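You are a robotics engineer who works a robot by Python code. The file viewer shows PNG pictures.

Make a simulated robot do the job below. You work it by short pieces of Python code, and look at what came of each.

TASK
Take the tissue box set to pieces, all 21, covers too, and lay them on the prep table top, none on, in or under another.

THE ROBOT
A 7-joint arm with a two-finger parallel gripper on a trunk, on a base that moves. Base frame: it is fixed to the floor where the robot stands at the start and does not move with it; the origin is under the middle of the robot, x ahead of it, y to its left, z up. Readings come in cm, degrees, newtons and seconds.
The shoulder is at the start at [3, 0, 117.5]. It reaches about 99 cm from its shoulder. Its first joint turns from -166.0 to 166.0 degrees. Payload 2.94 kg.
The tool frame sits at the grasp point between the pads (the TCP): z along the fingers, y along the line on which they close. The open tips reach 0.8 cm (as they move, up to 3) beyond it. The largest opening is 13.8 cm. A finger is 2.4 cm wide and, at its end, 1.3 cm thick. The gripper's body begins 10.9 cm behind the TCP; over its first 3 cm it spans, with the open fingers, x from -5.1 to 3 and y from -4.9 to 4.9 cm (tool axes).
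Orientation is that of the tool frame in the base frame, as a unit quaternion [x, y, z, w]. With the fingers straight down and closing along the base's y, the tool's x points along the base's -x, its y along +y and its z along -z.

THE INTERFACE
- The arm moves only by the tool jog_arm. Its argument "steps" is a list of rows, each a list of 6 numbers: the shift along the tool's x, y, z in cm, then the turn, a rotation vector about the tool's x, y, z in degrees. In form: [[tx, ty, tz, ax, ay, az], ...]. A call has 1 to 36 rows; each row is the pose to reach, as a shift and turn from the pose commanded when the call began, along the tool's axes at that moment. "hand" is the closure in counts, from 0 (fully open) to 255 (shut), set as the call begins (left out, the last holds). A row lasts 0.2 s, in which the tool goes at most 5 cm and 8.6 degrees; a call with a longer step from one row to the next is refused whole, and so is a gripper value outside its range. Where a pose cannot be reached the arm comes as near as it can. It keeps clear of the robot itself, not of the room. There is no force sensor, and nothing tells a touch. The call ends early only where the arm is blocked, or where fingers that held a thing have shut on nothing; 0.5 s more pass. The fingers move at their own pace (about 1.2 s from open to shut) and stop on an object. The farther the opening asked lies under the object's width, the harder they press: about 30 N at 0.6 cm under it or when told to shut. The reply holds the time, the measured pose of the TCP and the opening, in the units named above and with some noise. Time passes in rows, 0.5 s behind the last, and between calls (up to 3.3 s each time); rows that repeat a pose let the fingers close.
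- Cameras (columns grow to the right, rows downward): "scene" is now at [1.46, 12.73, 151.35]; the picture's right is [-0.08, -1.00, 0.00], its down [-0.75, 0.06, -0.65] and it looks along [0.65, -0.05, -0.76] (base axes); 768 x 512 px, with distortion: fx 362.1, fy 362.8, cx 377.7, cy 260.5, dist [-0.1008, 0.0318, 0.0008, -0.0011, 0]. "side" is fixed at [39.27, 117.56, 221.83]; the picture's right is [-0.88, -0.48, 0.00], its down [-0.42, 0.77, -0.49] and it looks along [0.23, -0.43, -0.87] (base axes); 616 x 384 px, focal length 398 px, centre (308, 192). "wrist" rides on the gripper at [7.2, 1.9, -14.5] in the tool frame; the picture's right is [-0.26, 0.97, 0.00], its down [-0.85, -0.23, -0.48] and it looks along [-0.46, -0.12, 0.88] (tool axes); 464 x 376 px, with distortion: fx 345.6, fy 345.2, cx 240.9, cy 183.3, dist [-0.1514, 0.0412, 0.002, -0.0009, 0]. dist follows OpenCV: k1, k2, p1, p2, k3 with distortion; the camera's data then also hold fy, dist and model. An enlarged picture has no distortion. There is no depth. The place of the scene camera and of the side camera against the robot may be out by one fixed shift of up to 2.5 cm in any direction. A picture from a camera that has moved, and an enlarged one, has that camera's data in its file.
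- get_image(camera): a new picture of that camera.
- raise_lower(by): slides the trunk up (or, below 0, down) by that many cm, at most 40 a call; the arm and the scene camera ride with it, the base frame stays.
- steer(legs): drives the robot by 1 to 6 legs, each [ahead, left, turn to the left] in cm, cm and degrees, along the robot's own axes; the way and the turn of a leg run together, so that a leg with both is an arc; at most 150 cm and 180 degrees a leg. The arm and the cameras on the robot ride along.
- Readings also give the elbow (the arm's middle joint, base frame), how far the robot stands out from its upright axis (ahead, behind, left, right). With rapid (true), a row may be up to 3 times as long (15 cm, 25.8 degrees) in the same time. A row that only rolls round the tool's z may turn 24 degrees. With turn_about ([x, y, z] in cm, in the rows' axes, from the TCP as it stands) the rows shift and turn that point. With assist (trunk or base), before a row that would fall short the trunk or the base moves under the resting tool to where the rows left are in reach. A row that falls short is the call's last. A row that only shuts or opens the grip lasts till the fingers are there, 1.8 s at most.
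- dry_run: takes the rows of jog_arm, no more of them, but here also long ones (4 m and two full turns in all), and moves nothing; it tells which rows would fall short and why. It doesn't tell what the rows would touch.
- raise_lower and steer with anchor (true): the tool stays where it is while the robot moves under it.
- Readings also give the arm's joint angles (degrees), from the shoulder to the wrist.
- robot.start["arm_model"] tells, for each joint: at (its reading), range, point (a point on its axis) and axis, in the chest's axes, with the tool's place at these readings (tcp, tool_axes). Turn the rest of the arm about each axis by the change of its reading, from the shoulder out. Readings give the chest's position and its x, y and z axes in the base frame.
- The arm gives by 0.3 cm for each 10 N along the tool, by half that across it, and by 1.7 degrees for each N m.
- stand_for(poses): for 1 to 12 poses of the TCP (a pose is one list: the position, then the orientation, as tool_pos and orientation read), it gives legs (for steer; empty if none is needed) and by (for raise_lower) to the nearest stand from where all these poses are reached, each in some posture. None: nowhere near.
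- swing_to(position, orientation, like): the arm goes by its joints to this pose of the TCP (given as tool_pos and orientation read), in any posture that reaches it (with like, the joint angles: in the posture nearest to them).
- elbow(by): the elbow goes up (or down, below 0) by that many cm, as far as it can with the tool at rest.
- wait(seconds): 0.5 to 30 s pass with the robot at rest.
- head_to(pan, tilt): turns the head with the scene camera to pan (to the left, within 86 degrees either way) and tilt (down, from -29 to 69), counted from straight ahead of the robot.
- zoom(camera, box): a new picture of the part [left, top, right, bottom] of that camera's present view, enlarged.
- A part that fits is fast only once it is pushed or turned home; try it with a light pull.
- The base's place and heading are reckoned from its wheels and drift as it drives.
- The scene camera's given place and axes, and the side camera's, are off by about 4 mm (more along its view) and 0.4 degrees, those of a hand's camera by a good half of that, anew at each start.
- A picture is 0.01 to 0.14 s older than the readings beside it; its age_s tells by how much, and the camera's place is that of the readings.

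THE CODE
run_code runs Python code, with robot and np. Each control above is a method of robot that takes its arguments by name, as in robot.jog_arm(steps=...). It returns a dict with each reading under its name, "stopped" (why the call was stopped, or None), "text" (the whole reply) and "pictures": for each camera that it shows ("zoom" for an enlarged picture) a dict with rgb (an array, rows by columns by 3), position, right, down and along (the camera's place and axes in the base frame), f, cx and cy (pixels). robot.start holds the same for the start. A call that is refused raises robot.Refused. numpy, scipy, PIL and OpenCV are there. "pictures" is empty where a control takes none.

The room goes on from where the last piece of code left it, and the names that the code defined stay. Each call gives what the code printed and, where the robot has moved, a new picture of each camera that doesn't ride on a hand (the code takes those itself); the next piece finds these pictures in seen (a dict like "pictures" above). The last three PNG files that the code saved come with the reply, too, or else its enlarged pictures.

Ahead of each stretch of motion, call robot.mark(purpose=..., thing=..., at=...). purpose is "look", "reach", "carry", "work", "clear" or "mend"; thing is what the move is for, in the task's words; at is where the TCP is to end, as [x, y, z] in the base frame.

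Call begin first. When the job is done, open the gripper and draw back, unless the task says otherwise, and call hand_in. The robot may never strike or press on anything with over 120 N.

Request:
begin()

```text
The code runs in /workdir/runs/start0.
clock: 0.0
tool_pos: [37.73, -27.35, 118.19]
orientation: [0.0, 1.0, 0.0, 0.0]
grip_width: 13.8
joint angles: [42.7, 10.2, 5.0, 96.8, -0.9, 73.0, -37.4]
elbow: [10.31, -6.59, 152.37]
trunk travel left (down, up): [-39.5, 5.8]
robot x, y, heading: [-0.12, -0.03, -0.1]
stands out: [42.8, 28.3, 28.3, 36.7]
chest position: [-0.06, 0.07, 117.47]
chest axes: [[1.0, 0.0, 0.0], [0.0, 1.0, 0.0], [0.0, 0.0, 1.0]]
head pan, tilt: [-4.6, 49.1]
at 0 s; pictures: scene, side
```

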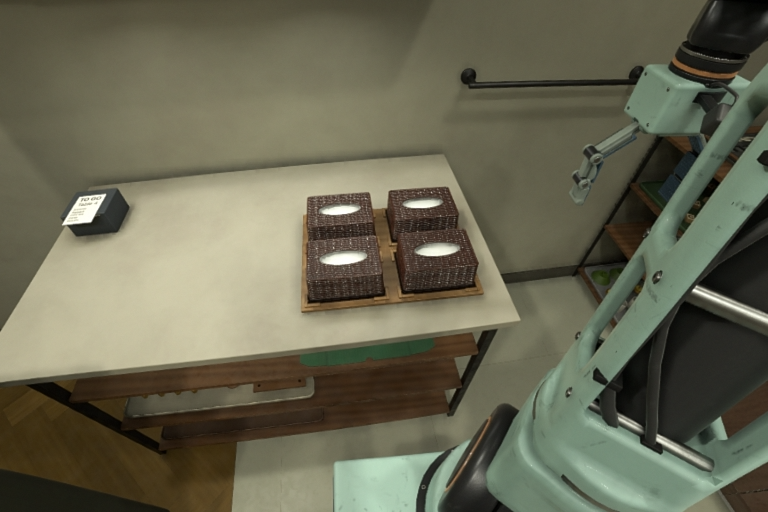

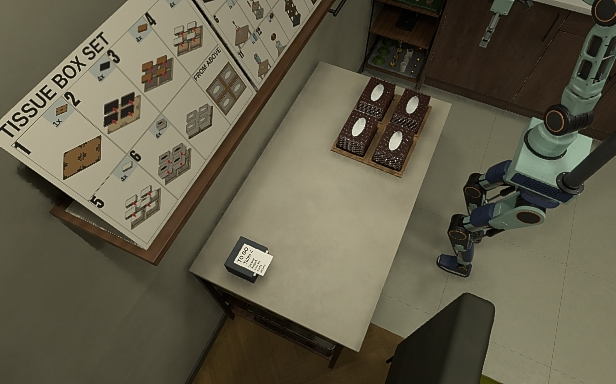

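```python
from PIL import Image
import json
print({k:(v if k not in('pictures',) else None) for k,v in robot.start.items()})
def save(p,name):
    Image.fromarray(p['rgb']).save(name)
z=robot.zoom(camera='side',box=[0,0,260,260]); print({k:v for k,v in z['pictures']['zoom'].items() if k!='rgb'}); save(z['pictures']['zoom'],'a.png'); print(z['pictures']['zoom']['rgb'].shape)
z=robot.zoom(camera='scene',box=[285,170,495,320]); save(z['pictures']['zoom'],'b.png')
z=robot.zoom(camera='side',box=[320,65,445,190]); save(z['pictures']['zoom'],'c.png')
```

```text
{'stopped': None, 'text': 'clock: 0.0\ntool_pos: [37.73, -27.35, 118.19]\norientation: [0.0, 1.0, 0.0, 0.0]\ngrip_width: 13.8\njoint angles: [42.7, 10.2, 5.0, 96.8, -0.9, 73.0, -37.4]\nelbow: [10.31, -6.59, 152.37]\ntrunk travel left (down, up): [-39.5, 5.8]\nrobot x, y, heading: [-0.12, -0.03, -0.1]\nstands out: [42.8, 28.3, 28.3, 36.7]\nchest position: [-0.06, 0.07, 117.47]\nchest axes: [[1.0, 0.0, 0.0], [0.0, 1.0, 0.0], [0.0, 0.0, 1.0]]\nhead pan, tilt: [-4.6, 49.1]', 'clock': 0.0, 'tool_pos': [37.73, -27.35, 118.19], 'orientation': [0.0, 1.0, 0.0, 0.0], 'grip_width': 13.8, 'joint angles': [42.7, 10.2, 5.0, 96.8, -0.9, 73.0, -37.4], 'elbow': [10.31, -6.59, 152.37], 'trunk travel left (down, up)': [-39.5, 5.8], 'robot x, y, heading': [-0.12, -0.03, -0.1], 'stands out': [42.8, 28.3, 28.3, 36.7], 'chest position': [-0.06, 0.07, 117.47], 'chest axes': [[1.0, 0.0, 0.0], [0.0, 1.0, 0.0], [0.0, 0.0, 1.0]], 'head pan, tilt': [-4.6, 49.1], 'pictures': None, 'arm_model': {'at': [42.66, 10.24, 5.04, 96.76, -0.93, 73.04, -37.42], 'range': [[-164.0, 164.0], [-84.0, 118.0], [-147.0, 147.0], [2.0, 147.0], [-164.0, 164.0], [-115.0, 115.0], [-172.0, 172.0]], 'point': [[3.0, 0.0, -14.0], [3.0, 0.0, 0.0], [4.41, -1.3, 10.63], [10.38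, -6.39, 34.82], [19.65, -13.55, 34.82], [37.72, -27.38, 27.88], [37.72, -27.38, 20.88]], 'axis': [[0.0, 0.0, -1.0], [0.6776, 0.7354, 0.0], [0.1308, -0.1205, 0.9841], [0.6114, 0.7912, 0.0156], [0.7596, -0.5812, -0.2918], [0.6077, 0.7942, 0.0001], [0.0, 0.0001, -1.0]], 'slides': [False, False, False, False, False, False, False], 'tcp': [37.72, -27.38, 0.68], 'tool_axes': [[-1.0, 0.0, 0.0], [0.0, 1.0, 0.0001], [0.0, 0.0001, -1.0]]}}
{'position': array([ 39.27, 117.56, 221.83]), 'right': array([-0.8796, -0.4757,  0.    ]), 'down': array([-0.4153,  0.7678, -0.4878]), 'along': array([ 0.2321, -0.4291, -0.8729]), 'f': 587.6, 'cx': 454.9, 'cy': 283.6, 'age_s': 0.104}
(384, 616, 3)
at 0 s; pictures: a.png, b.png, c.png
```

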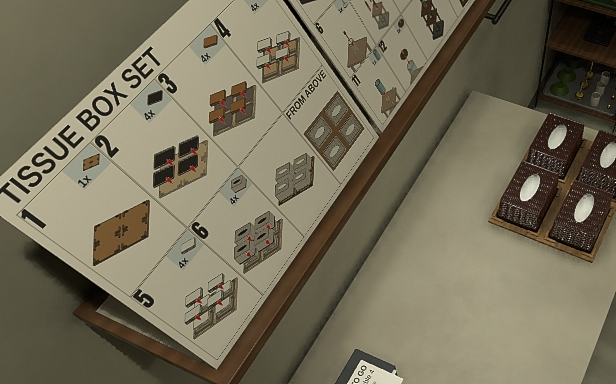

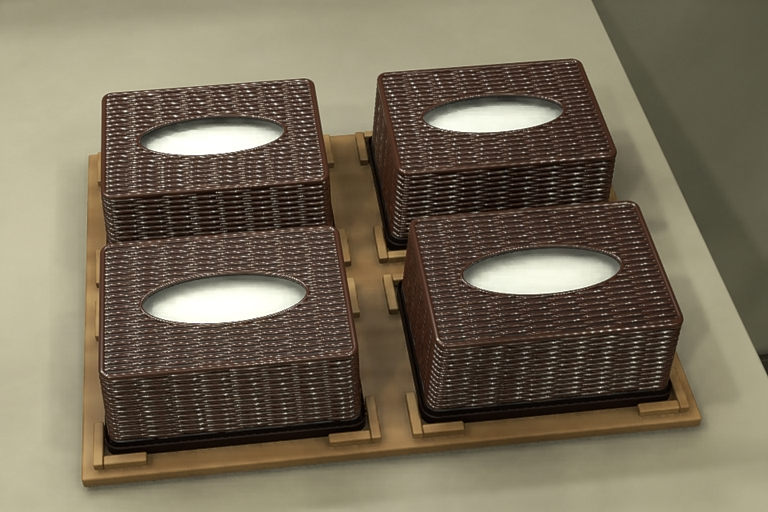

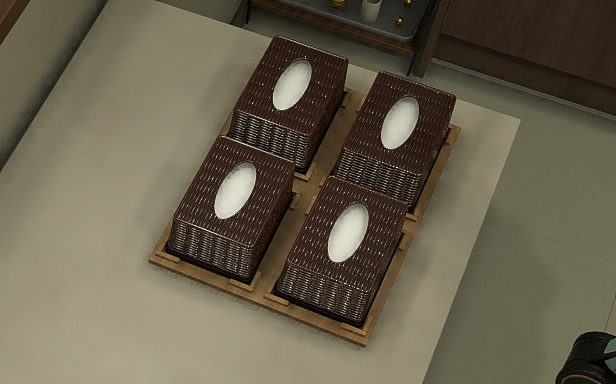

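```python
import cv2
def zm(cam,box):
    return robot.zoom(camera=cam,box=box)['pictures']['zoom']
ims=[]
for c in [(80,145),(112,100),(148,62),(180,35),(135,198),(170,150),(200,120),(228,85)]:
    p=zm('side',[c[0]-51,c[1]-32,c[0]+51,c[1]+32]); ims.append(p['rgb'])
Image.fromarray(np.vstack([np.hstack(ims[0:2]),np.hstack(ims[2:4])])).save('a.png')
Image.fromarray(np.vstack([np.hstack(ims[4:6]),np.hstack(ims[6:8])])).save('b.png')
save(zm('scene',[45,170,165,250]),'c.png')
```

```text
at 0 s; pictures: a.png, b.png, c.png
```

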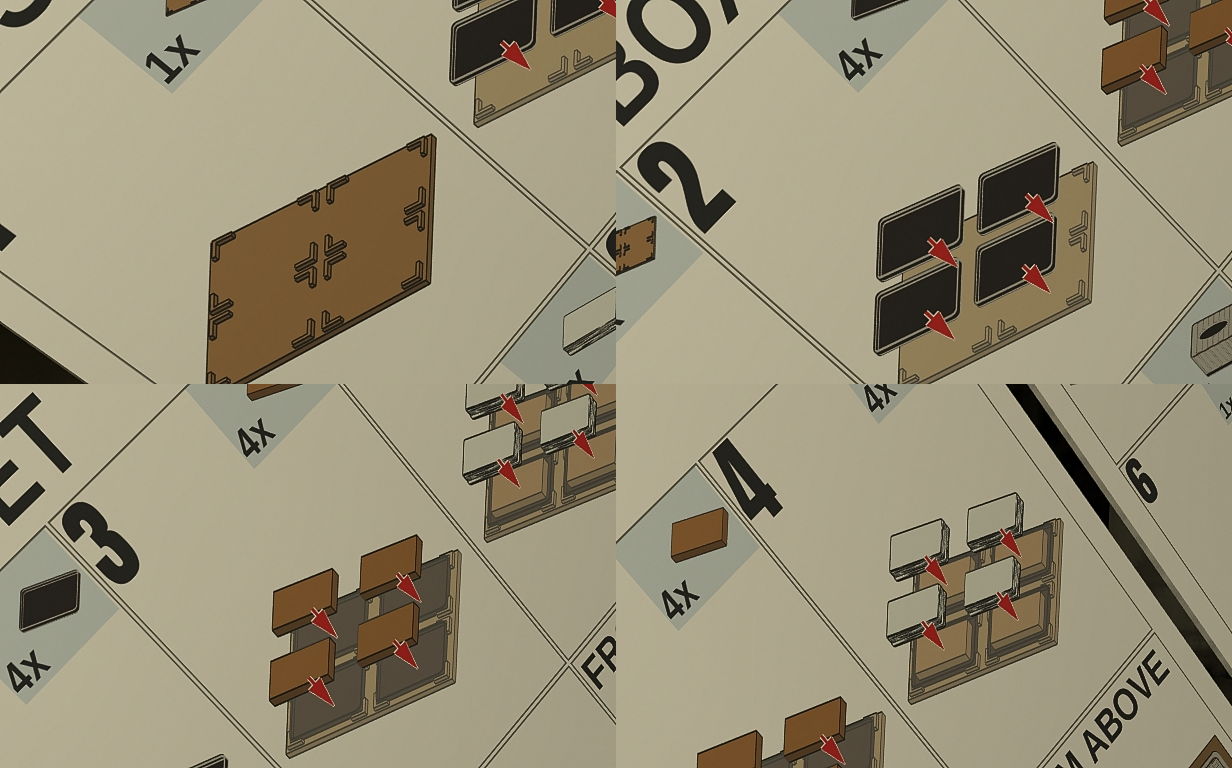

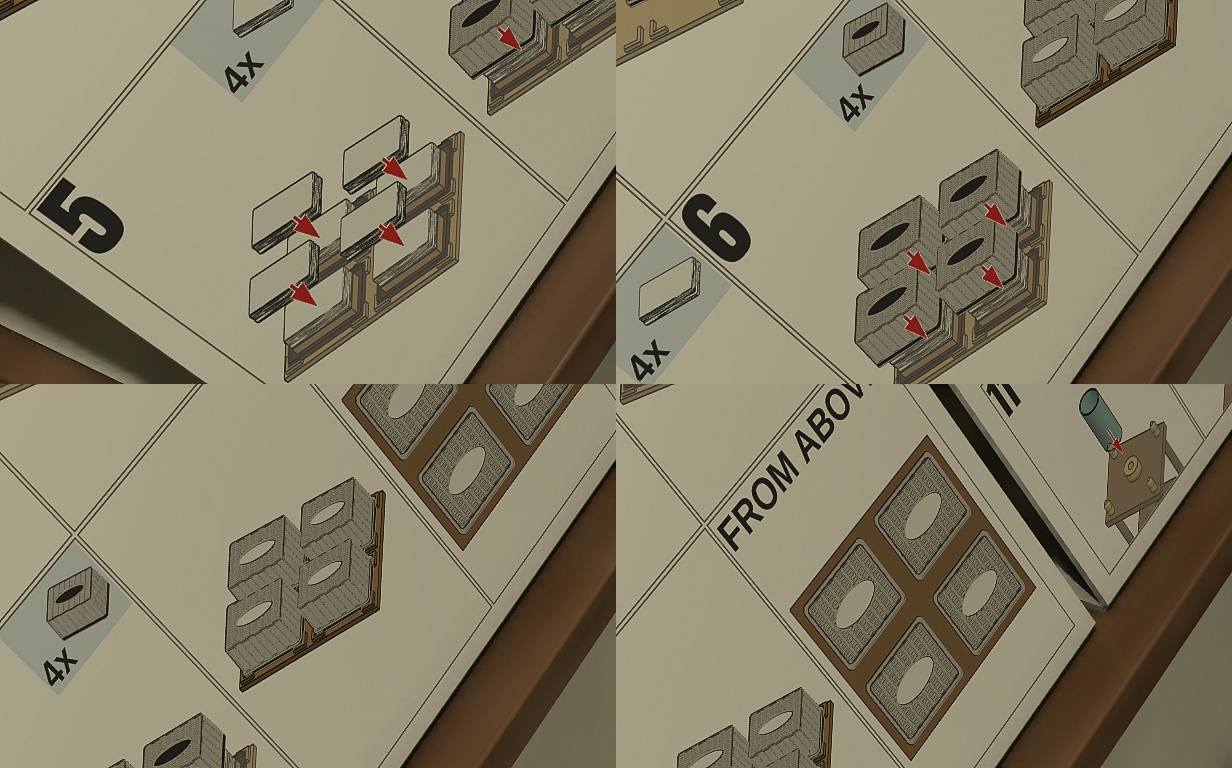

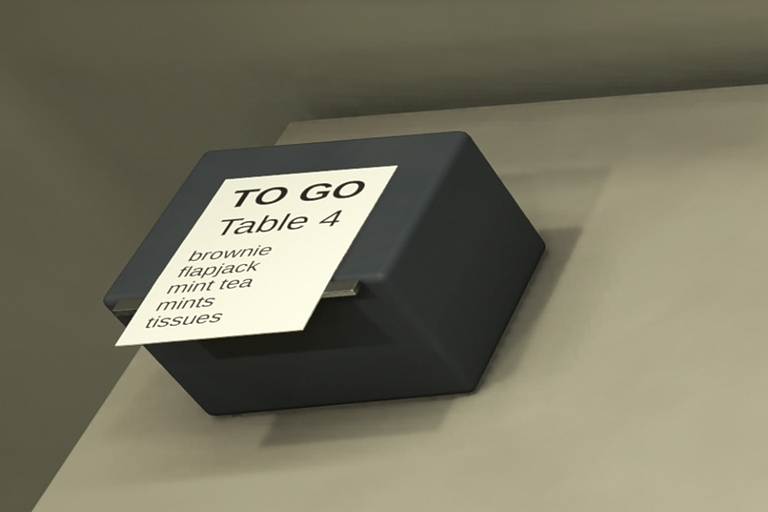

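```python
S0=robot.get_image(camera='scene')['pictures']['scene']; D0=robot.get_image(camera='side')['pictures']['side']; W0=robot.get_image(camera='wrist')['pictures']['wrist']
for p in (S0,D0,W0): print({k:v for k,v in p.items() if k!='rgb'})
def ray(p,u,v):
    fx=p['f']; fy=p.get('fy',fx)
    if p.get('dist') is not None:
        K=np.array([[fx,0,p['cx']],[0,fy,p['cy']],[0,0,1.]])
        x,y=cv2.undistortPointsIter(np.array([[[u,v]]],float),K,np.array(p['dist'],float),None,None,(3,100,1e-9))[0,0]
    else: x,y=(u-p['cx'])/fx,(v-p['cy'])/fy
    d=np.array(p['along'])+x*np.array(p['right'])+y*np.array(p['down'])
    return np.array(p['position'],float),d/np.linalg.norm(d)
def onz(p,u,v,z):
    o,d=ray(p,u,v); return o+d*(z-o[2])/d[2]
def proj(p,P):
    P=np.atleast_2d(P)-np.array(p['position'])
    c=np.stack([P@np.array(p['right']),P@np.array(p['down']),P@np.array(p['along'])],1)
    fx=p['f']; fy=p.get('fy',fx)
    K=np.array([[fx,0,p['cx']],[0,fy,p['cy']],[0,0,1.]])
    d=np.array(p['dist'],float) if p.get('dist') is not None else np.zeros(5)
    return cv2.projectPoints(c,np.zeros(3),np.zeros(3),K,d)[0][:,0]
def tri(*obs):
    A=np.zeros((3,3));b=np.zeros(3);R=[]
    for p,u,v in obs:
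        o,d=ray(p,u,v);M=np.eye(3)-np.outer(d,d);A+=M;b+=M@o;R.append((M,o))
    X=np.linalg.solve(A,b); return X,[round(float(np.linalg.norm(M@(X-o))),2) for M,o in R]
np.set_printoptions(precision=2,suppress=True,linewidth=150)
ZS=zm('scene',[285,170,495,320]); ZD=zm('side',[320,65,445,190])
print(tri((ZS,83,481),(ZD,365,340)))
print(tri((ZS,702,417),(ZD,461,126)))
print(tri((ZS,89,155),(ZD,149,258)))
print('table',tri((S0,520,320),(D0,451,103)))
print(tri((S0,443,154),(D0,320,62)))
print(tri((S0,88,188),(D0,190,270)))
print('cover',tri((ZS,100,376),(ZD,370,293)),tri((ZS,358,354),(ZD,409,203)),tri((ZS,102,94),(ZD,173,216)),tri((ZS,581,58),(ZD,275,35)))
def big(p,name,s=2):
    Image.fromarray(p['rgb']).resize((p['rgb'].shape[1]*s,p['rgb'].shape[0]*s),Image.BICUBIC).save(name)
big(S0,'a.png');big(D0,'b.png');big(W0,'c.png')
```

```text
{'position': array([  1.46,  12.73, 151.35]), 'right': array([-0.0806, -0.9967,  0.    ]), 'down': array([-0.7539,  0.061 , -0.6542]), 'along': array([ 0.652 , -0.0527, -0.7564]), 'f': 362.1, 'cx': 377.7, 'cy': 260.5, 'fy': 362.8, 'dist': array([-0.1008,  0.0318,  0.0008, -0.0011,  0.    ]), 'model': 'radial', 'age_s': 0.033}
{'position': array([ 39.27, 117.56, 221.83]), 'right': array([-0.8796, -0.4757,  0.    ]), 'down': array([-0.4153,  0.7678, -0.4878]), 'along': array([ 0.2321, -0.4291, -0.8729]), 'f': 397.8, 'cx': 308.0, 'cy': 192.0, 'age_s': 0.104}
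{'position': array([ 30.64, -25.42, 132.76]), 'right': array([2.636e-01, 9.647e-01, 3.000e-04]), 'down': array([ 0.8486, -0.2321,  0.4756]), 'along': array([ 0.4588, -0.1251, -0.8797]), 'f': 345.6, 'cx': 240.9, 'cy': 183.3, 'fy': 345.2, 'dist': array([-0.1514,  0.0412,  0.002 , -0.0009,  0.    ]), 'model': 'radial', 'age_s': 0.044}
(array([46.04, 25.73, 84.55]), [0.27, 0.27])
(array([ 47.65, -15.48,  84.46]), [0.06, 0.06])
(array([77.27, 27.19, 84.48]), [0.05, 0.05])
table (array([ 40.72, -22.42,  82.98]), [0.29, 0.29])
(array([105.8 , -17.79,  83.08]), [0.24, 0.24])
(array([97.9 , 97.99, 83.77]), [0.04, 0.04])
cover (array([48.02, 23.78, 92.33]), [0.13, 0.13]) (array([48.75,  7.84, 92.12]), [0.02, 0.02]) (array([75.32, 24.86, 92.29]), [0.02, 0.02]) (array([ 77.02, -12.17,  91.86]), [0.18, 0.18])
at 0 s; pictures: a.png, b.png, c.png
```

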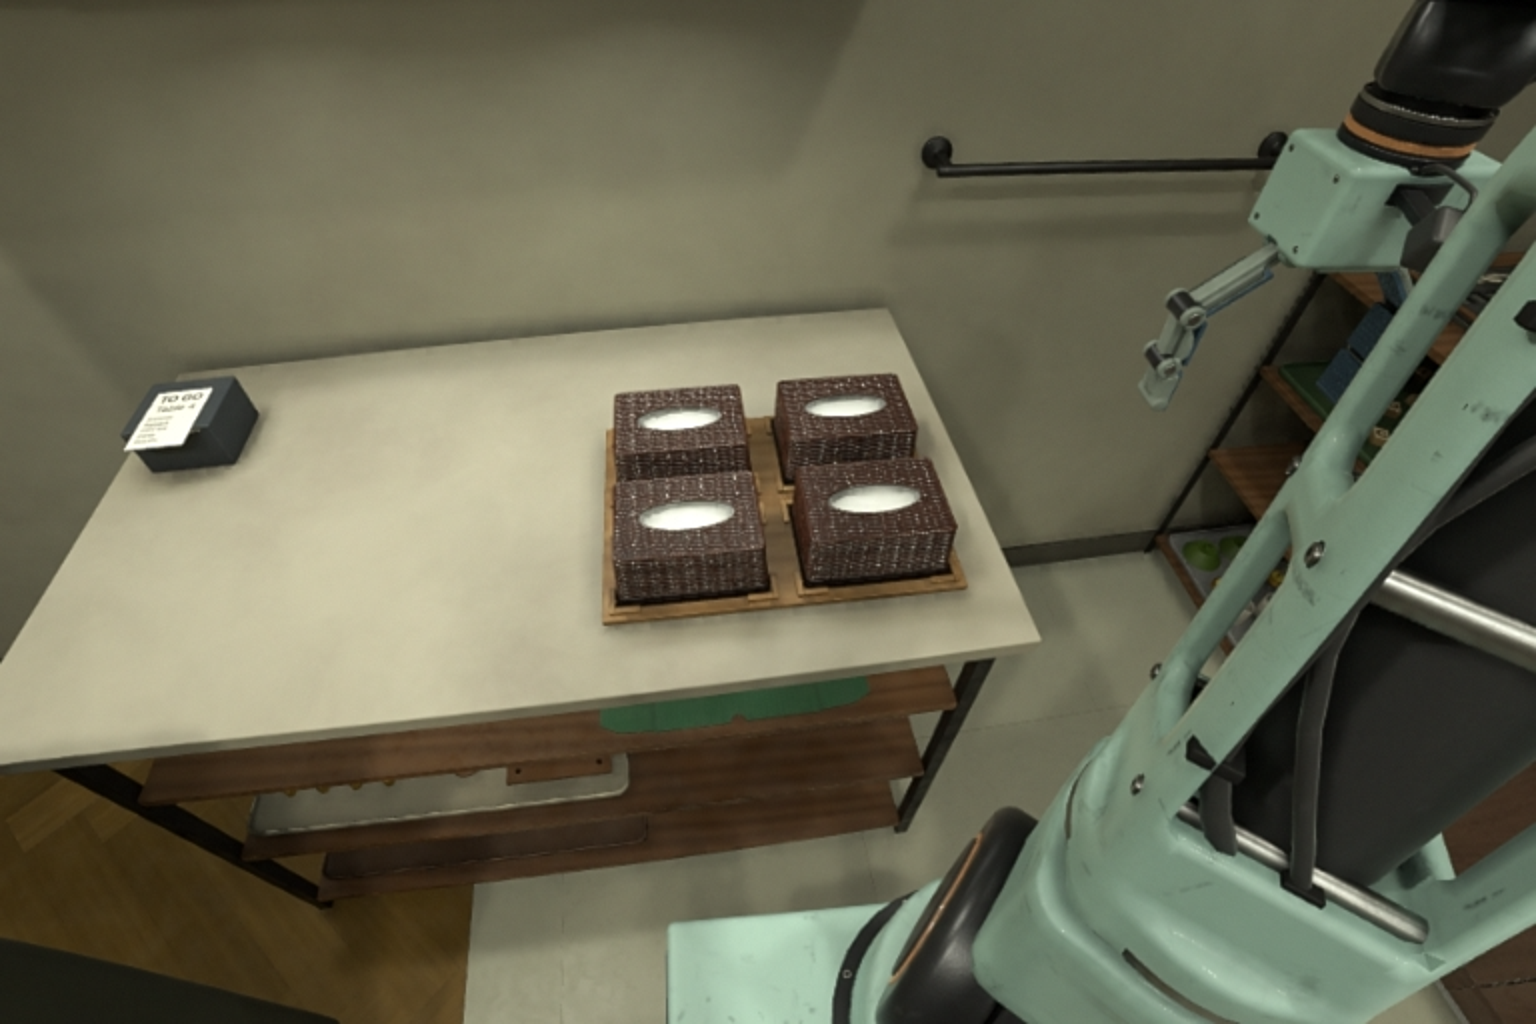

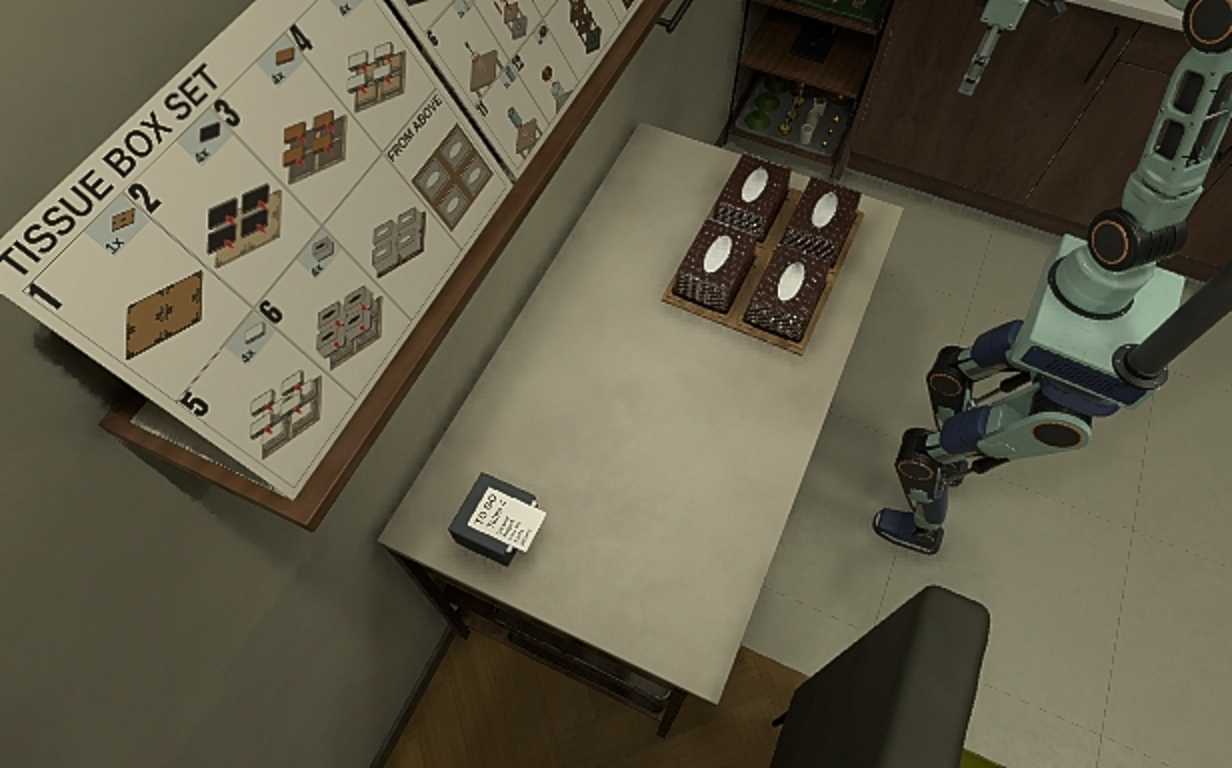

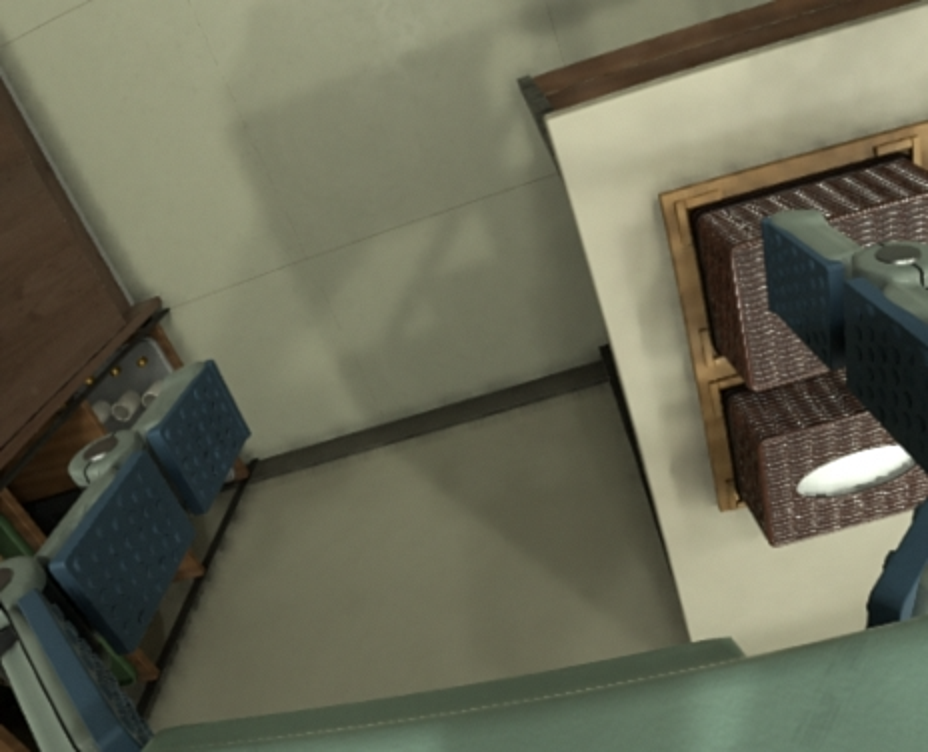

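```python
ZW=zm('wrist',[255,40,464,290]); print({k:v for k,v in ZW.items() if k!='rgb'},ZW['rgb'].shape)
big(ZW,'a.png')
ZSf=zm('scene',[540,110,680,215]); ZDf=zm('side',[440,0,542,64])
save(ZSf,'b.png'); save(ZDf,'c.png')
```

```text
{'position': array([ 30.64, -25.42, 132.76]), 'right': array([0.26, 0.96, 0.  ]), 'down': array([ 0.85, -0.23,  0.48]), 'along': array([ 0.46, -0.13, -0.88]), 'f': 480.7, 'cx': 85.0, 'cy': 220.0, 'age_s': 0.044} (380, 464, 3)
at 0 s; pictures: a.png, b.png, c.png
```

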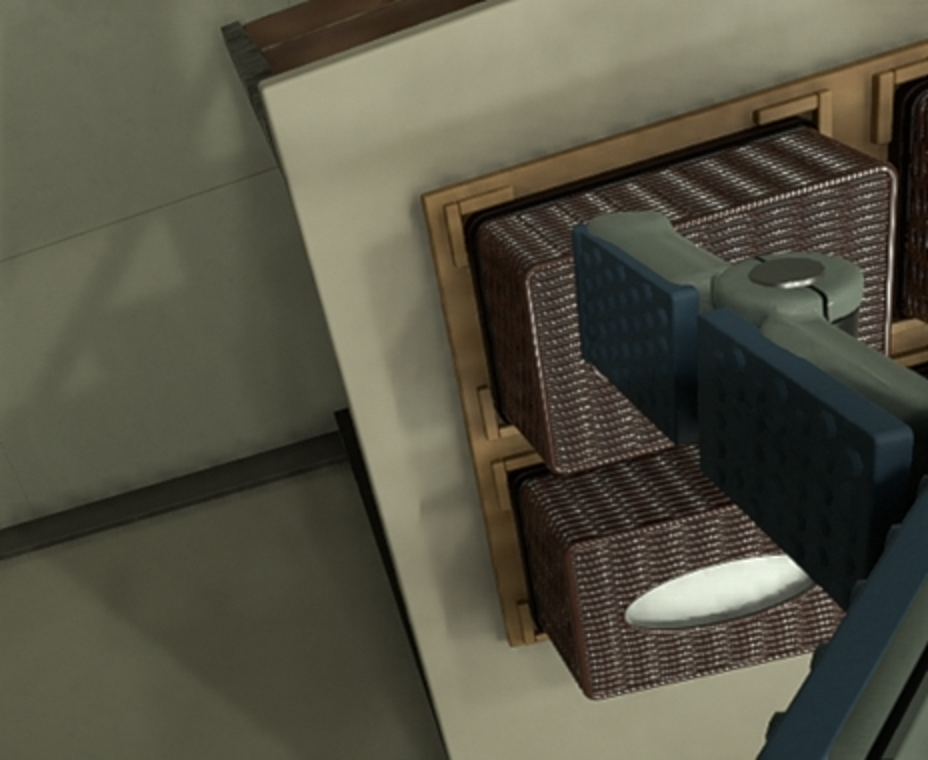

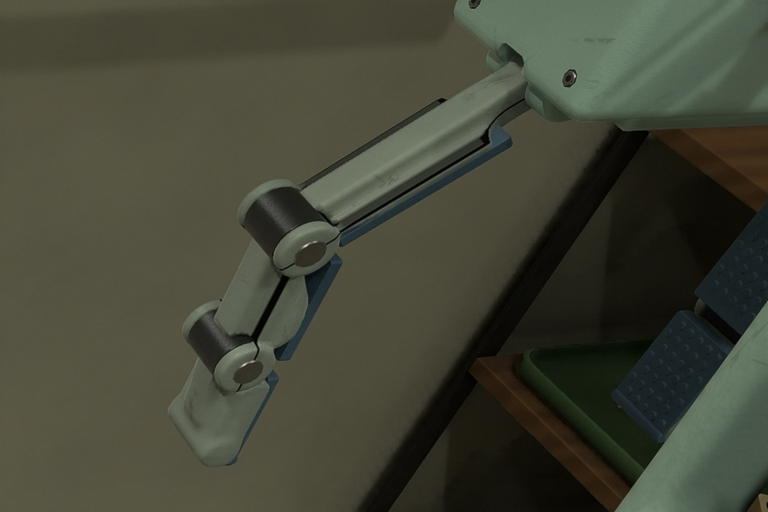

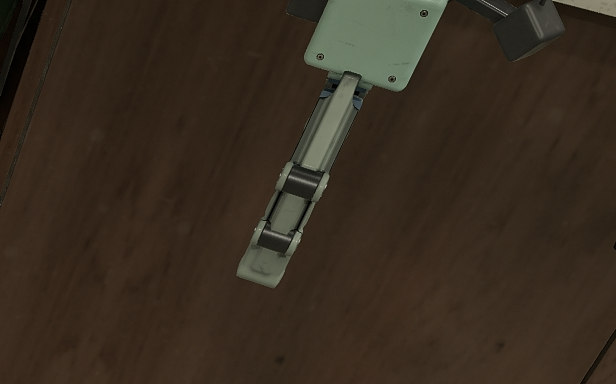

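```python
print('finger',tri((ZSf,187,440),(ZDf,257,281)),'expected ~',[37.73,-19.4,117.5])
print('screws',tri((ZSf,570,77),(ZDf,392,79)),tri((ZSf,473,2),(ZDf,320,56)))
# other finger inner tip
print(onz(ZSf,613,396,117.4),onz(ZSf,659,442,117.4), onz(ZSf,235,462,117.4))
ZS2=zm('scene',[430,250,558,335]); ZD2=zm('side',[380,70,482,134])
save(ZS2,'a.png'); save(ZD2,'b.png')
for (u,v),z in [((262/2,84/2),83),((423/2,197/2),84.4),((511/2,646/2),84.4),((590/2,698/2),91.9)]:
    print([onz(ZW,u,v,z+d) for d in (-2,0,2)])
```

```text
finger (array([ 38.95, -18.69, 118.68]), [0.0, 0.0]) expected ~ [37.73, -19.4, 117.5]
screws (array([ 36.95, -21.98, 131.57]), [0.05, 0.05]) (array([ 41.18, -22.02, 131.51]), [0.0, 0.0])
[ 41.49 -35.35 117.4 ] [ 39.06 -35.36 117.4 ] [ 39.21 -20.98 117.4 ]
[array([ 38.96, -22.81,  81.  ]), array([ 38.64, -22.91,  83.  ]), array([ 38.32, -23.02,  85.  ])]
[array([ 46.44, -15.98,  82.4 ]), array([ 45.81, -16.35,  84.4 ]), array([ 45.18, -16.73,  86.4 ])]
[array([ 78.18, -14.58,  82.4 ]), array([ 76.29, -15.01,  84.4 ]), array([ 74.4 , -15.44,  86.4 ])]
[array([ 76.34, -12.08,  89.9 ]), array([ 74.2, -12.7,  91.9]), array([ 72.07, -13.32,  93.9 ])]
at 0 s; pictures: a.png, b.png
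```

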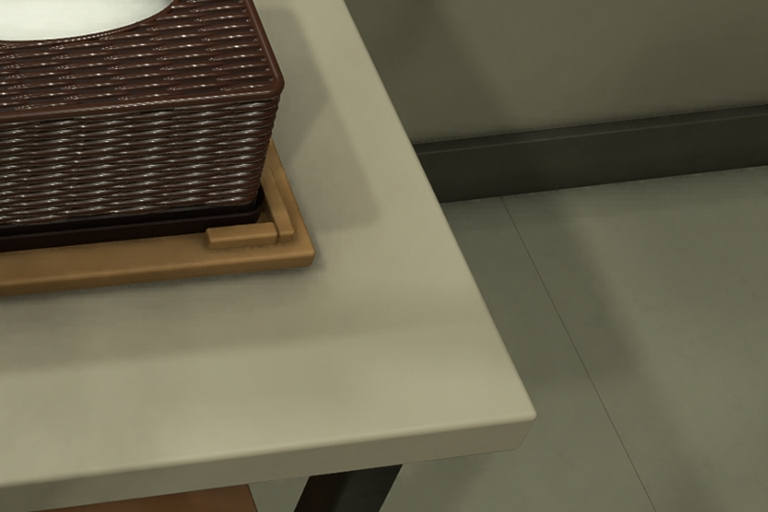

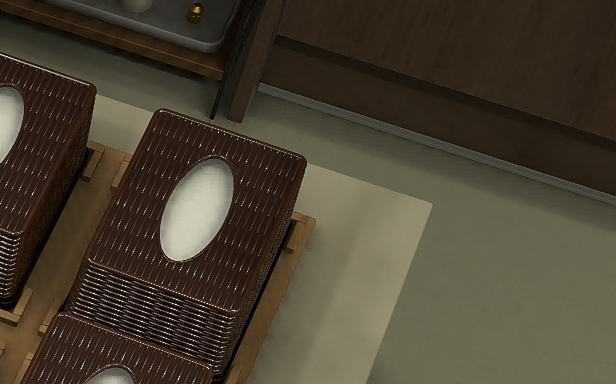

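```python
SH=np.array([-1.45,-0.5,-1.1])
def fix(p):
    q=dict(p); q['position']=np.array(p['position'])+SH; return q
s0,d0,zs,zd=map(fix,(S0,D0,ZS,ZD))
print(tri((fix(ZS2),537,415),(fix(ZD2),432,204),(ZW,131,42)))
print(tri((fix(ZS2),315,253),(fix(ZD2),316,219),(ZW,211.5,98.5)))
TZ=82.1
for uv in [(902,207),(640,124),(379,540),(718,703)]: print('table',onz(d0,uv[0]/2,uv[1]/2,TZ))
print('edge scene',onz(s0,0,383,TZ),onz(s0,0,330,TZ),onz(s0,520,320,TZ),onz(s0,443,154,TZ),onz(s0,88,188,TZ))
print('printer',onz(s0,76,236,TZ),onz(s0,118,232,TZ),onz(s0,130,207,TZ))
for z in (140,150,160,170): print('shelf',z,onz(d0,50,212,z),onz(d0,157,265,z),onz(d0,335,0,z))
for z in (80,90,100): print('chair',z,onz(d0,467,293,z),onz(d0,494,304,z),onz(d0,480,383,z),onz(s0,168,509,z),onz(s0,0,470,z))
print('foot',onz(d0,437,260,3),onz(d0,470,272,3),'leg',onz(d0,331,368,0),onz(s0,450,415,0),onz(s0,163,453,0))
def ortho(p,z,x0=25,x1=110,y0=-30,y1=105,s=8):
    xs=x1-(np.arange(int((x1-x0)*s))+.5)/s; ys=y1-(np.arange(int((y1-y0)*s))+.5)/s
    X,Y=np.meshgrid(xs,ys,indexing='ij')
    P=np.stack([X.ravel(),Y.ravel(),np.full(X.size,z)],1)-np.array(p['position'])
    c=np.stack([P@np.array(p['right']),P@np.array(p['down']),P@np.array(p['along'])],1)
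    x=c[:,0]/c[:,2];y=c[:,1]/c[:,2]
    if p.get('dist') is not None:
        k1,k2,p1,p2,k3=p['dist'];r=x*x+y*y;f=1+k1*r+k2*r*r
        x,y=x*f+2*p1*x*y+p2*(r+2*x*x),y*f+p1*(r+2*y*y)+2*p2*x*y
    u=(x*p['f']+p['cx']);v=(y*p.get('fy',p['f'])+p['cy']);u[c[:,2]<=0]=-1
    return cv2.remap(p['rgb'],u.reshape(X.shape).astype('f4'),v.reshape(X.shape).astype('f4'),cv2.INTER_CUBIC)
def grid(im,x0,x1,y0,y1,s,step=10):
    im=im.copy(); ov=im.copy()
    for x in np.arange(np.ceil(x0/step)*step,x1,step):
        r=int((x1-x)*s); cv2.line(ov,(0,r),(im.shape[1],r),(0,255,255),1)
    for y in np.arange(np.ceil(y0/step)*step,y1,step):
        c=int((y1-y)*s); cv2.line(ov,(c,0),(c,im.shape[0]),(0,255,255),1)
    im=cv2.addWeighted(im,.7,ov,.3,0)
    for x in np.arange(np.ceil(x0/step)*step,x1,step): cv2.putText(im,'%g'%x,(2,int((x1-x)*s)-2),0,.4,(255,255,0),1)
    for y in np.arange(np.ceil(y0/step)*step,y1,step): cv2.putText(im,'%g'%y,(int((y1-y)*s)+2,12),0,.4,(255,255,0),1)
    return im
def top(p,z,box=(25,110,-30,105),s=8,step=10): return grid(ortho(p,z,*box,s),*box,s,step)
def sv(im,n): Image.fromarray(im).save(n)
sv(top(fix(zm('side',[150,50,470,360])),TZ),'a.png')
b=(40,82,-20,30)
sv(np.hstack([top(zs,91,b,16,5),top(zd,91,b,16,5)]),'b.png')
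save(zm('side',[400,100,616,384]),'c.png')
```

```text
(array([ 38.93, -22.82,  81.89]), [0.07, 0.04, 0.11])
(array([ 46.21, -16.05,  83.07]), [0.08, 0.06, 0.06])
table [ 39.32 -22.76  82.1 ]
table [104.13 -17.85  82.1 ]
table [96.89 97.47 82.1 ]
table [31.7  93.42 82.1 ]
edge scene [32.1 87.1 82.1] [44.94 94.97 82.1 ] [ 38.89 -22.55  82.1 ] [104.51 -18.46  82.1 ] [97.21 98.22 82.1 ]
printer [74.76 91.36 82.1 ] [75.22 79.25 82.1 ] [85.93 79.84 82.1 ]
shelf 140 [108.14 109.69 140.  ] [ 78.9  108.03 140.  ] [ 85.04  11.7  140.  ]
shelf 150 [ 99.43 110.6  150.  ] [ 73.81 109.15 150.  ] [ 79.19  24.75 150.  ]
shelf 160 [ 90.72 111.51 160.  ] [ 68.73 110.27 160.  ] [ 73.34  37.8  160.  ]
shelf 170 [ 82.01 112.43 170.  ] [ 63.64 111.39 170.  ] [ 67.49  50.85 170.  ]
chair 80 [ 6.06 57.15 80.  ] [-3.43 56.41 80.  ] [-6.37 83.23 80.  ] [ 8.62 46.77 80.  ] [16.46 79.13 80.  ]
chair 90 [ 8.32 61.41 90.  ] [-0.5  60.72 90.  ] [-3.23 85.63 90.  ] [ 7.39 41.85 90.  ] [14.12 69.6  90.  ]
chair 100 [ 10.58  65.67 100.  ] [  2.43  65.03 100.  ] [ -0.09  88.04 100.  ] [  6.17  36.94 100.  ] [ 11.78  60.08 100.  ]
foot [ 9.56 14.12  3.  ] [-9.19 12.03  3.  ] leg [37.31 93.36  0.  ] [ 44.41 -20.94   0.  ] [37.55 93.16  0.  ]
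at 0 s; pictures: a.png, b.png, c.png
```

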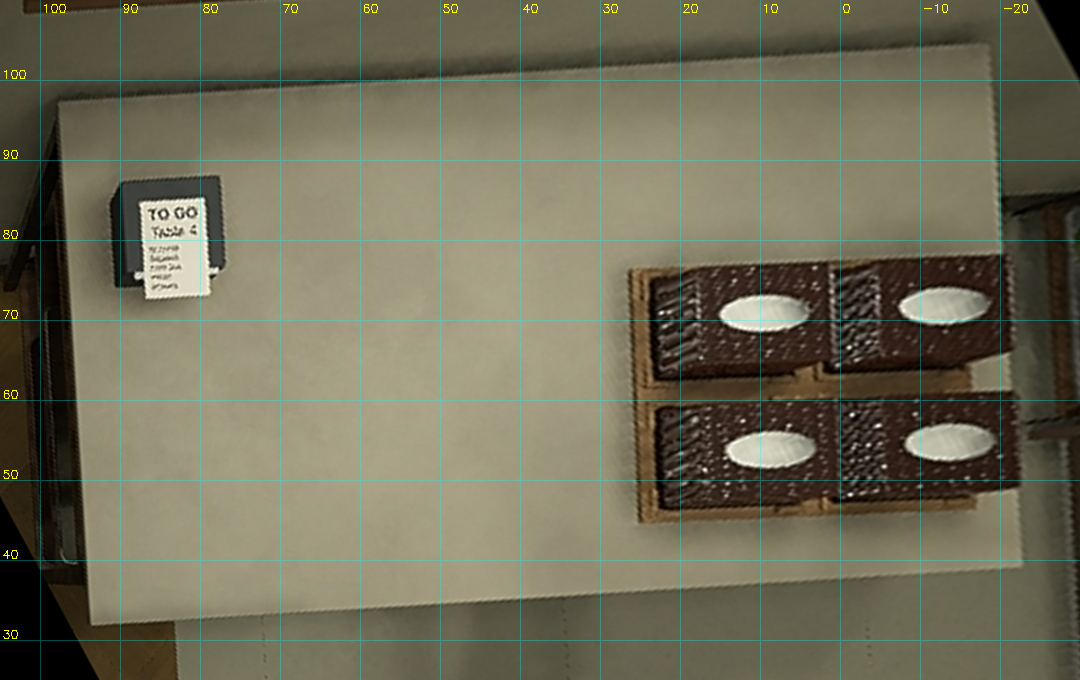

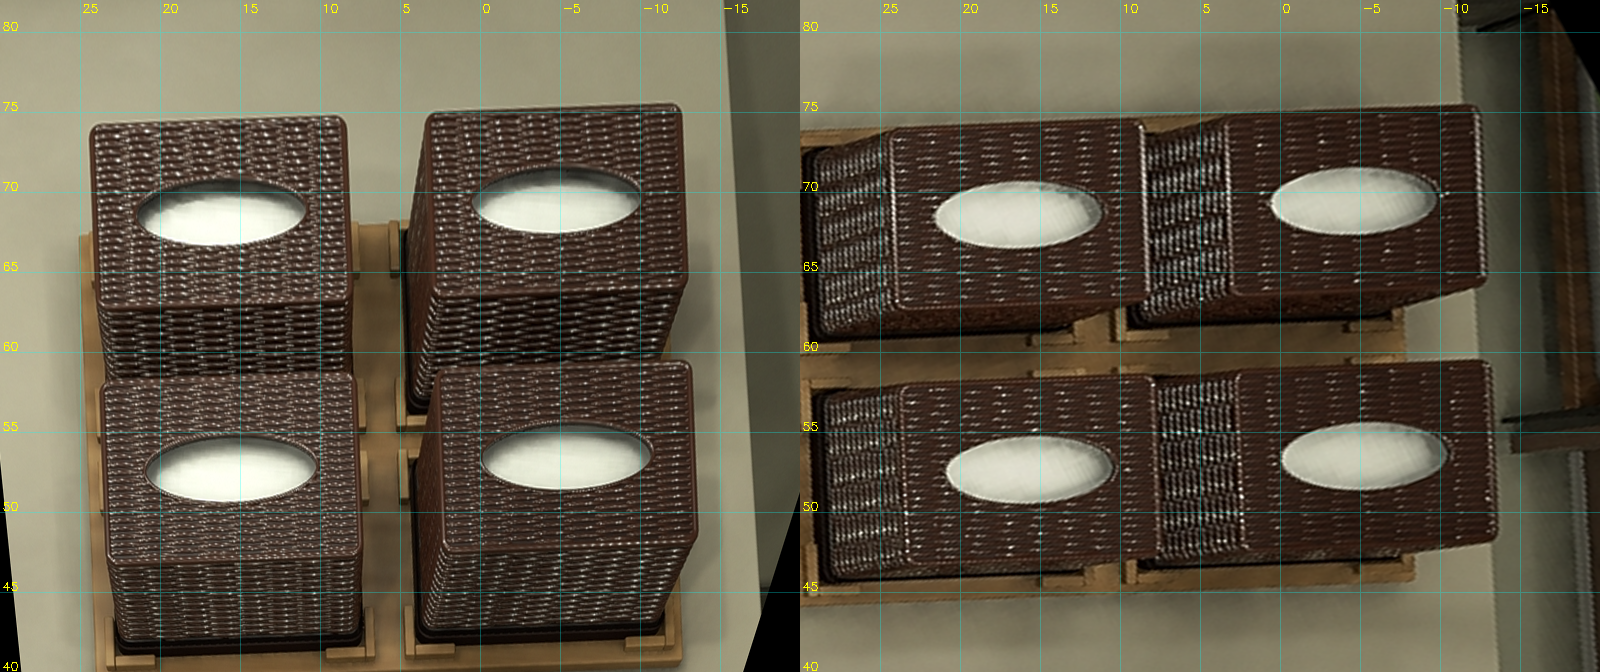

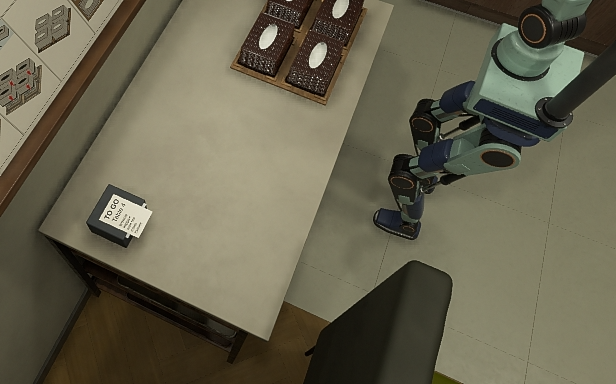

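```python
from scipy.spatial.transform import Rotation as Rot, Slerp
def onx(p,u,v,x):
    o,d=ray(p,u,v); return o+d*(x-o[0])/d[0]
zf=fix(ZSf)
for n,uv in dict(pin1=(248,372),out1=(215,380),pin2=(310,253),out2=(274,258),padtop=(279,378),padtip=(236,462),pad2=(342,260)).items(): print(n,onx(zf,*uv,36.5))
print('panel foot',onz(d0,402,338,0),onz(d0,402,338,10),onz(d0,388,361,0),[onz(d0,463,294,z) for z in (100,110,120)])
A=np.radians(3.7); O=np.array([39.0,-22.8]); EU=np.array([np.cos(A),np.sin(A)]); EV=np.array([-np.sin(A),np.cos(A)])
def uv2xy(u,v): return O+u*EU+v*EV
def xy2uv(p): d=np.array(p)[:2]-O; return np.array([d@EU,d@EV])
R0=Rot.from_quat([0,1,0,0])
def ori(yaw,lean=0): return Rot.from_euler('z',yaw,degrees=True)*R0*Rot.from_euler('y',-lean,degrees=True)
class St: pass
st=St(); st.r=robot.start; st.p=np.array(robot.start['tool_pos']); st.R=Rot.from_quat(robot.start['orientation'])
def sync(r): st.r=r; st.p=np.array(r['tool_pos'],float); st.R=Rot.from_quat(r['orientation'])
def show(r): print({k:r.get(k) for k in ('stopped','clock','tool_pos','grip_width','joint angles','chest position')})
def curve(pts,rad):
    pts=[np.array(p,float) for p in pts]; out=[pts[0]]
    def line(a,b):
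        n=max(1,int(np.linalg.norm(b-a)/.1)); return [a+(b-a)*t for t in np.linspace(0,1,n+1)[1:]]
    for i in range(1,len(pts)-1):
        a,b,c=pts[i-1:i+2]; la,lc=np.linalg.norm(a-b),np.linalg.norm(c-b)
        ra,rc=rad[i-1]; ra=min(ra,la*(1 if i==1 else .5)); rc=min(rc,lc*(1 if i==len(pts)-2 else .5))
        p0=b+(a-b)/max(la,1e-9)*ra; p2=b+(c-b)/max(lc,1e-9)*rc
        out+=line(out[-1],p0); out+=[(1-t)**2*p0+2*t*(1-t)*b+t*t*p2 for t in np.linspace(0,1,80)[1:]]
    out+=line(out[-1],pts[-1]); return np.array(out)
def plan(pts,rad,R1,s0=0,s1=0,p0=None,Ra=None,vmax=4.6,a0=1.0,a1=0.6):
    # turn runs between arc length s0 from the start and s1 before the end
    p0=st.p if p0 is None else p0; Ra=st.R if Ra is None else Ra
    C=curve([p0]+list(pts),rad); ds=np.linalg.norm(np.diff(C,axis=0),axis=1); s=np.r_[0,np.cumsum(ds)]; L=s[-1]
    rv=(R1*Ra.inv()).as_rotvec(); ang=np.degrees(np.linalg.norm(rv))
    t=np.clip((s-s0)/max(L-s1-s0,1e-6),0,1); f=.5*t+.5*(3*t*t-2*t**3)
    sm=(s[1:]+s[:-1])/2
    v=np.minimum(vmax,np.minimum(np.sqrt(2*a0*sm+1e-6),np.sqrt(2*a1*(L-sm)+1e-6)))
    dt=np.maximum(ds/v,np.diff(f)*ang/8.0)+1e-9; T=np.r_[0,np.cumsum(dt)]; n=int(np.ceil(T[-1]))
    ts=np.linspace(0,T[-1],n+1)[1:]
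    return [(np.array([np.interp(x,T,C[:,k]) for k in range(3)]),Rot.from_rotvec(rv*np.interp(x,T,f))*Ra) for x in ts]
def rows(poses):
    return [[*map(float,st.R.inv().apply(p-st.p)),*map(float,np.degrees((st.R.inv()*R).as_rotvec()))] for p,R in poses]
def go(poses,hand=None,wait_hand=False):
    rw=([[0.]*6] if wait_hand else [])+rows(poses)
    kw={} if hand is None else dict(hand=int(hand))
    r=robot.jog_arm(steps=rw,**kw); st.r=r
    if poses: st.p,st.R=poses[-1][0].copy(),poses[-1][1]
    e=np.array(r['tool_pos'])-st.p; ea=np.degrees((Rot.from_quat(r['orientation'])*st.R.inv()).as_rotvec())
    show(r); print('  rows',len(rw),'err',e,ea)
    if r['stopped'] or np.linalg.norm(e)>.6:
        print(r['text']); sync(r); raise RuntimeError('move fell short')
    return r
def mark(purpose,thing,at): robot.mark(purpose=purpose,thing=thing,at=[round(float(a),1) for a in at])
def pose(p,R): return [*map(float,p),*map(float,R.as_quat())]
print(robot.stand_for(poses=[pose([69.6,-4.7,88.3],ori(92.2,30)),pose([*uv2xy(51,10),86.6],ori(3.7,30)),pose([*uv2xy(51,42),86.6],ori(3.7,30)),pose([*uv2xy(55.5,58),86.6],ori(3.7,40))])['text'])
save(zm('scene',[280,310,540,480]),'a.png')
```

```text
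pin1 [ 36.5  -19.13 120.97]
out1 [ 36.5  -18.22 120.73]
pin2 [ 36.5  -19.03 125.02]
out2 [ 36.5  -18.04 124.91]
padtop [ 36.5  -20.23 120.68]
padtip [ 36.5  -20.39 117.43]
pad2 [ 36.5  -20.1  124.74]
panel foot [10.93 62.56  0.  ] [12.14 65.03 10.  ] [13.05 76.48  0.  ] [array([ 11.55,  66.54, 100.  ]), array([ 13.73,  70.73, 110.  ]), array([ 15.91,  74.91, 120.  ])]
legs: None
by: None
at 0 s; pictures: scene, side, a.png
```

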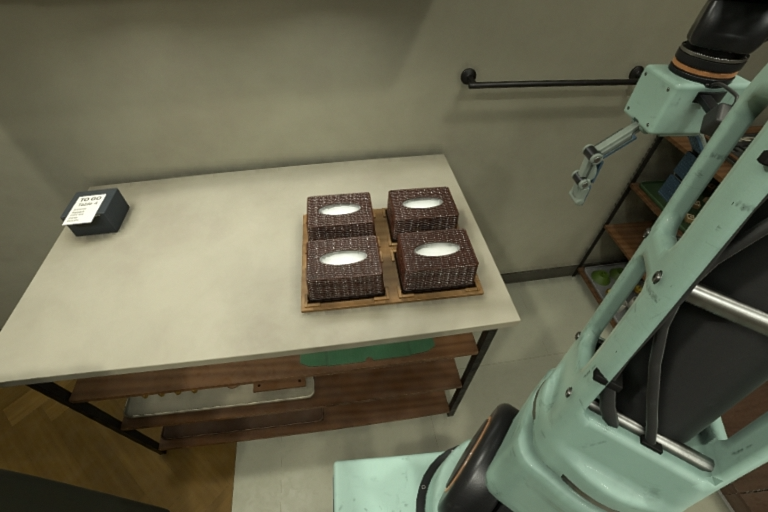

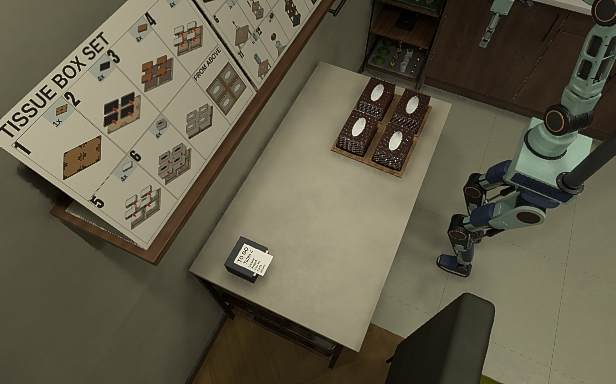

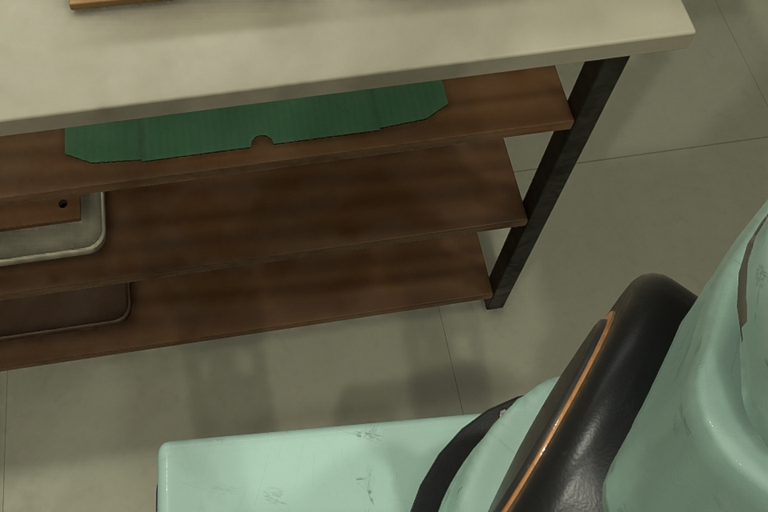

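```python
tests=[([69.6,-4.7,88.3],ori(92.2,30)),([*uv2xy(51,10),86.6],ori(3.7,30)),([*uv2xy(51,26),86.6],ori(3.7,30)),([*uv2xy(51,42),86.6],ori(3.7,30)),([*uv2xy(55.5,58),86.6],ori(3.7,40)),([69.6,-4.7,85],ori(92.2)),([*uv2xy(40,57),85],ori(93.7))]
for p,R in tests:
    print(np.array(p),repr(robot.stand_for(poses=[pose(p,R)])['text']))
    print('   ',robot.dry_run(steps=rows([(np.array(p)-[8,10.3,0],R)]))['text'])
for x in (70,71,72,73,74): print(x,robot.dry_run(steps=rows([(np.array([x,0,85.]),ori(93))]))['text'])
```

```text
[69.6 -4.7 88.3] 'legs: [[15.0, -37.5, 0.0]]\nby: 0.0'
    every row is in reach
[89.25 -9.53 86.6 ] 'legs: [[37.5, -52.5, 0.0]]\nby: 0.0'
    every row is in reach
[88.22  6.44 86.6 ] 'legs: [[7.5, 0.0, 0.0]]\nby: 0.0'
    every row is in reach
[87.18 22.4  86.6 ] 'legs: [[7.5, 15.0, 0.0]]\nby: 0.0'
    every row is in reach
[90.64 38.66 86.6 ] 'legs: [[7.5, 30.0, 0.0]]\nby: -10.0'
    every row is in reach
[69.6 -4.7 85. ] 'legs: [[7.5, 0.0, 0.0]]\nby: 0.0'
    every row is in reach
[75.24 36.66 85.  ] 'legs: [[7.5, 30.0, 0.0]]\nby: 0.0'
    every row is in reach
70 every row is in reach
71 every row is in reach
72 every row is in reach
73 every row is in reach
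74 every row is in reach
at 0 s; pictures: scene, side
```

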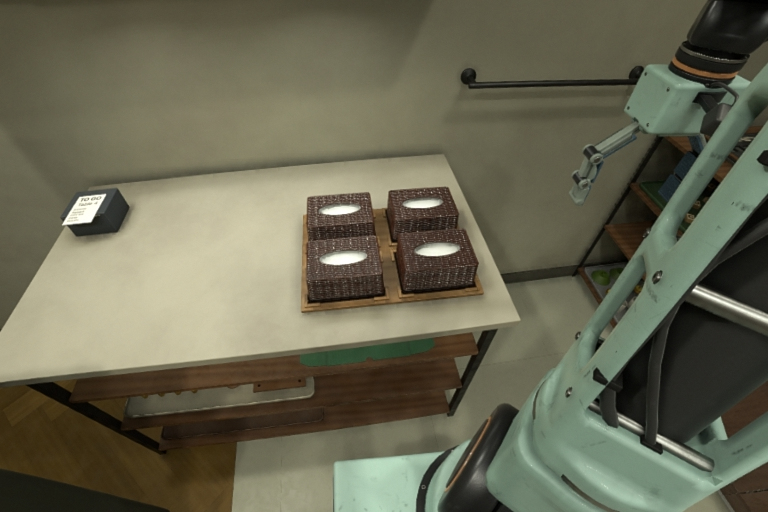

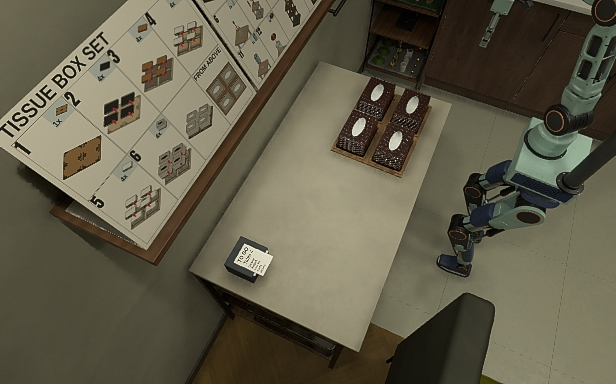

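```python
mark('reach','far right cover',[69.6,-4.7,88.3])
r=robot.steer(legs=[[8.5,10,0]]); print(r['text']); sync(r)
def zat(cam,pts,m=8):
    p=fix(robot.get_image(camera=cam)['pictures'][cam]); q=proj(p,np.array(pts,float)); H,W=p['rgb'].shape[:2]
    b=[max(0,q[:,0].min()-m),max(0,q[:,1].min()-m),min(W,q[:,0].max()+m),min(H,q[:,1].max()+m)]
    return fix(zm(cam,[int(x) for x in b]))
TRAY=[[44,26,82],[46,-17,82],[78,-15,92],[76,27,92]]
zs=zat('scene',TRAY)
b=(40,82,-20,30)
sv(np.hstack([top(zs,91,b,16,5),top(zs,83.2,b,16,5)]),'b.png'); save(zs,'a.png')
```

```text
clock: 1.8
tool_pos: [46.28, -17.29, 118.15]
orientation: [0.0, 1.0, 0.0, 0.0]
grip_width: 13.8
joint angles: [42.7, 10.2, 5.0, 96.8, -0.9, 73.0, -37.4]
elbow: [18.93, 3.5, 152.43]
trunk travel left (down, up): [-39.5, 5.8]
robot x, y, heading: [8.46, 9.92, 0.1]
stands out: [42.8, 28.3, 28.3, 36.7]
chest position: [8.57, 10.17, 117.56]
chest axes: [[1.0, 0.0003, -0.0002], [-0.0003, 1.0, -0.0002], [0.0002, 0.0002, 1.0]]
head pan, tilt: [-4.6, 49.1]
at 2 s; pictures: scene, side, b.png, a.png
```

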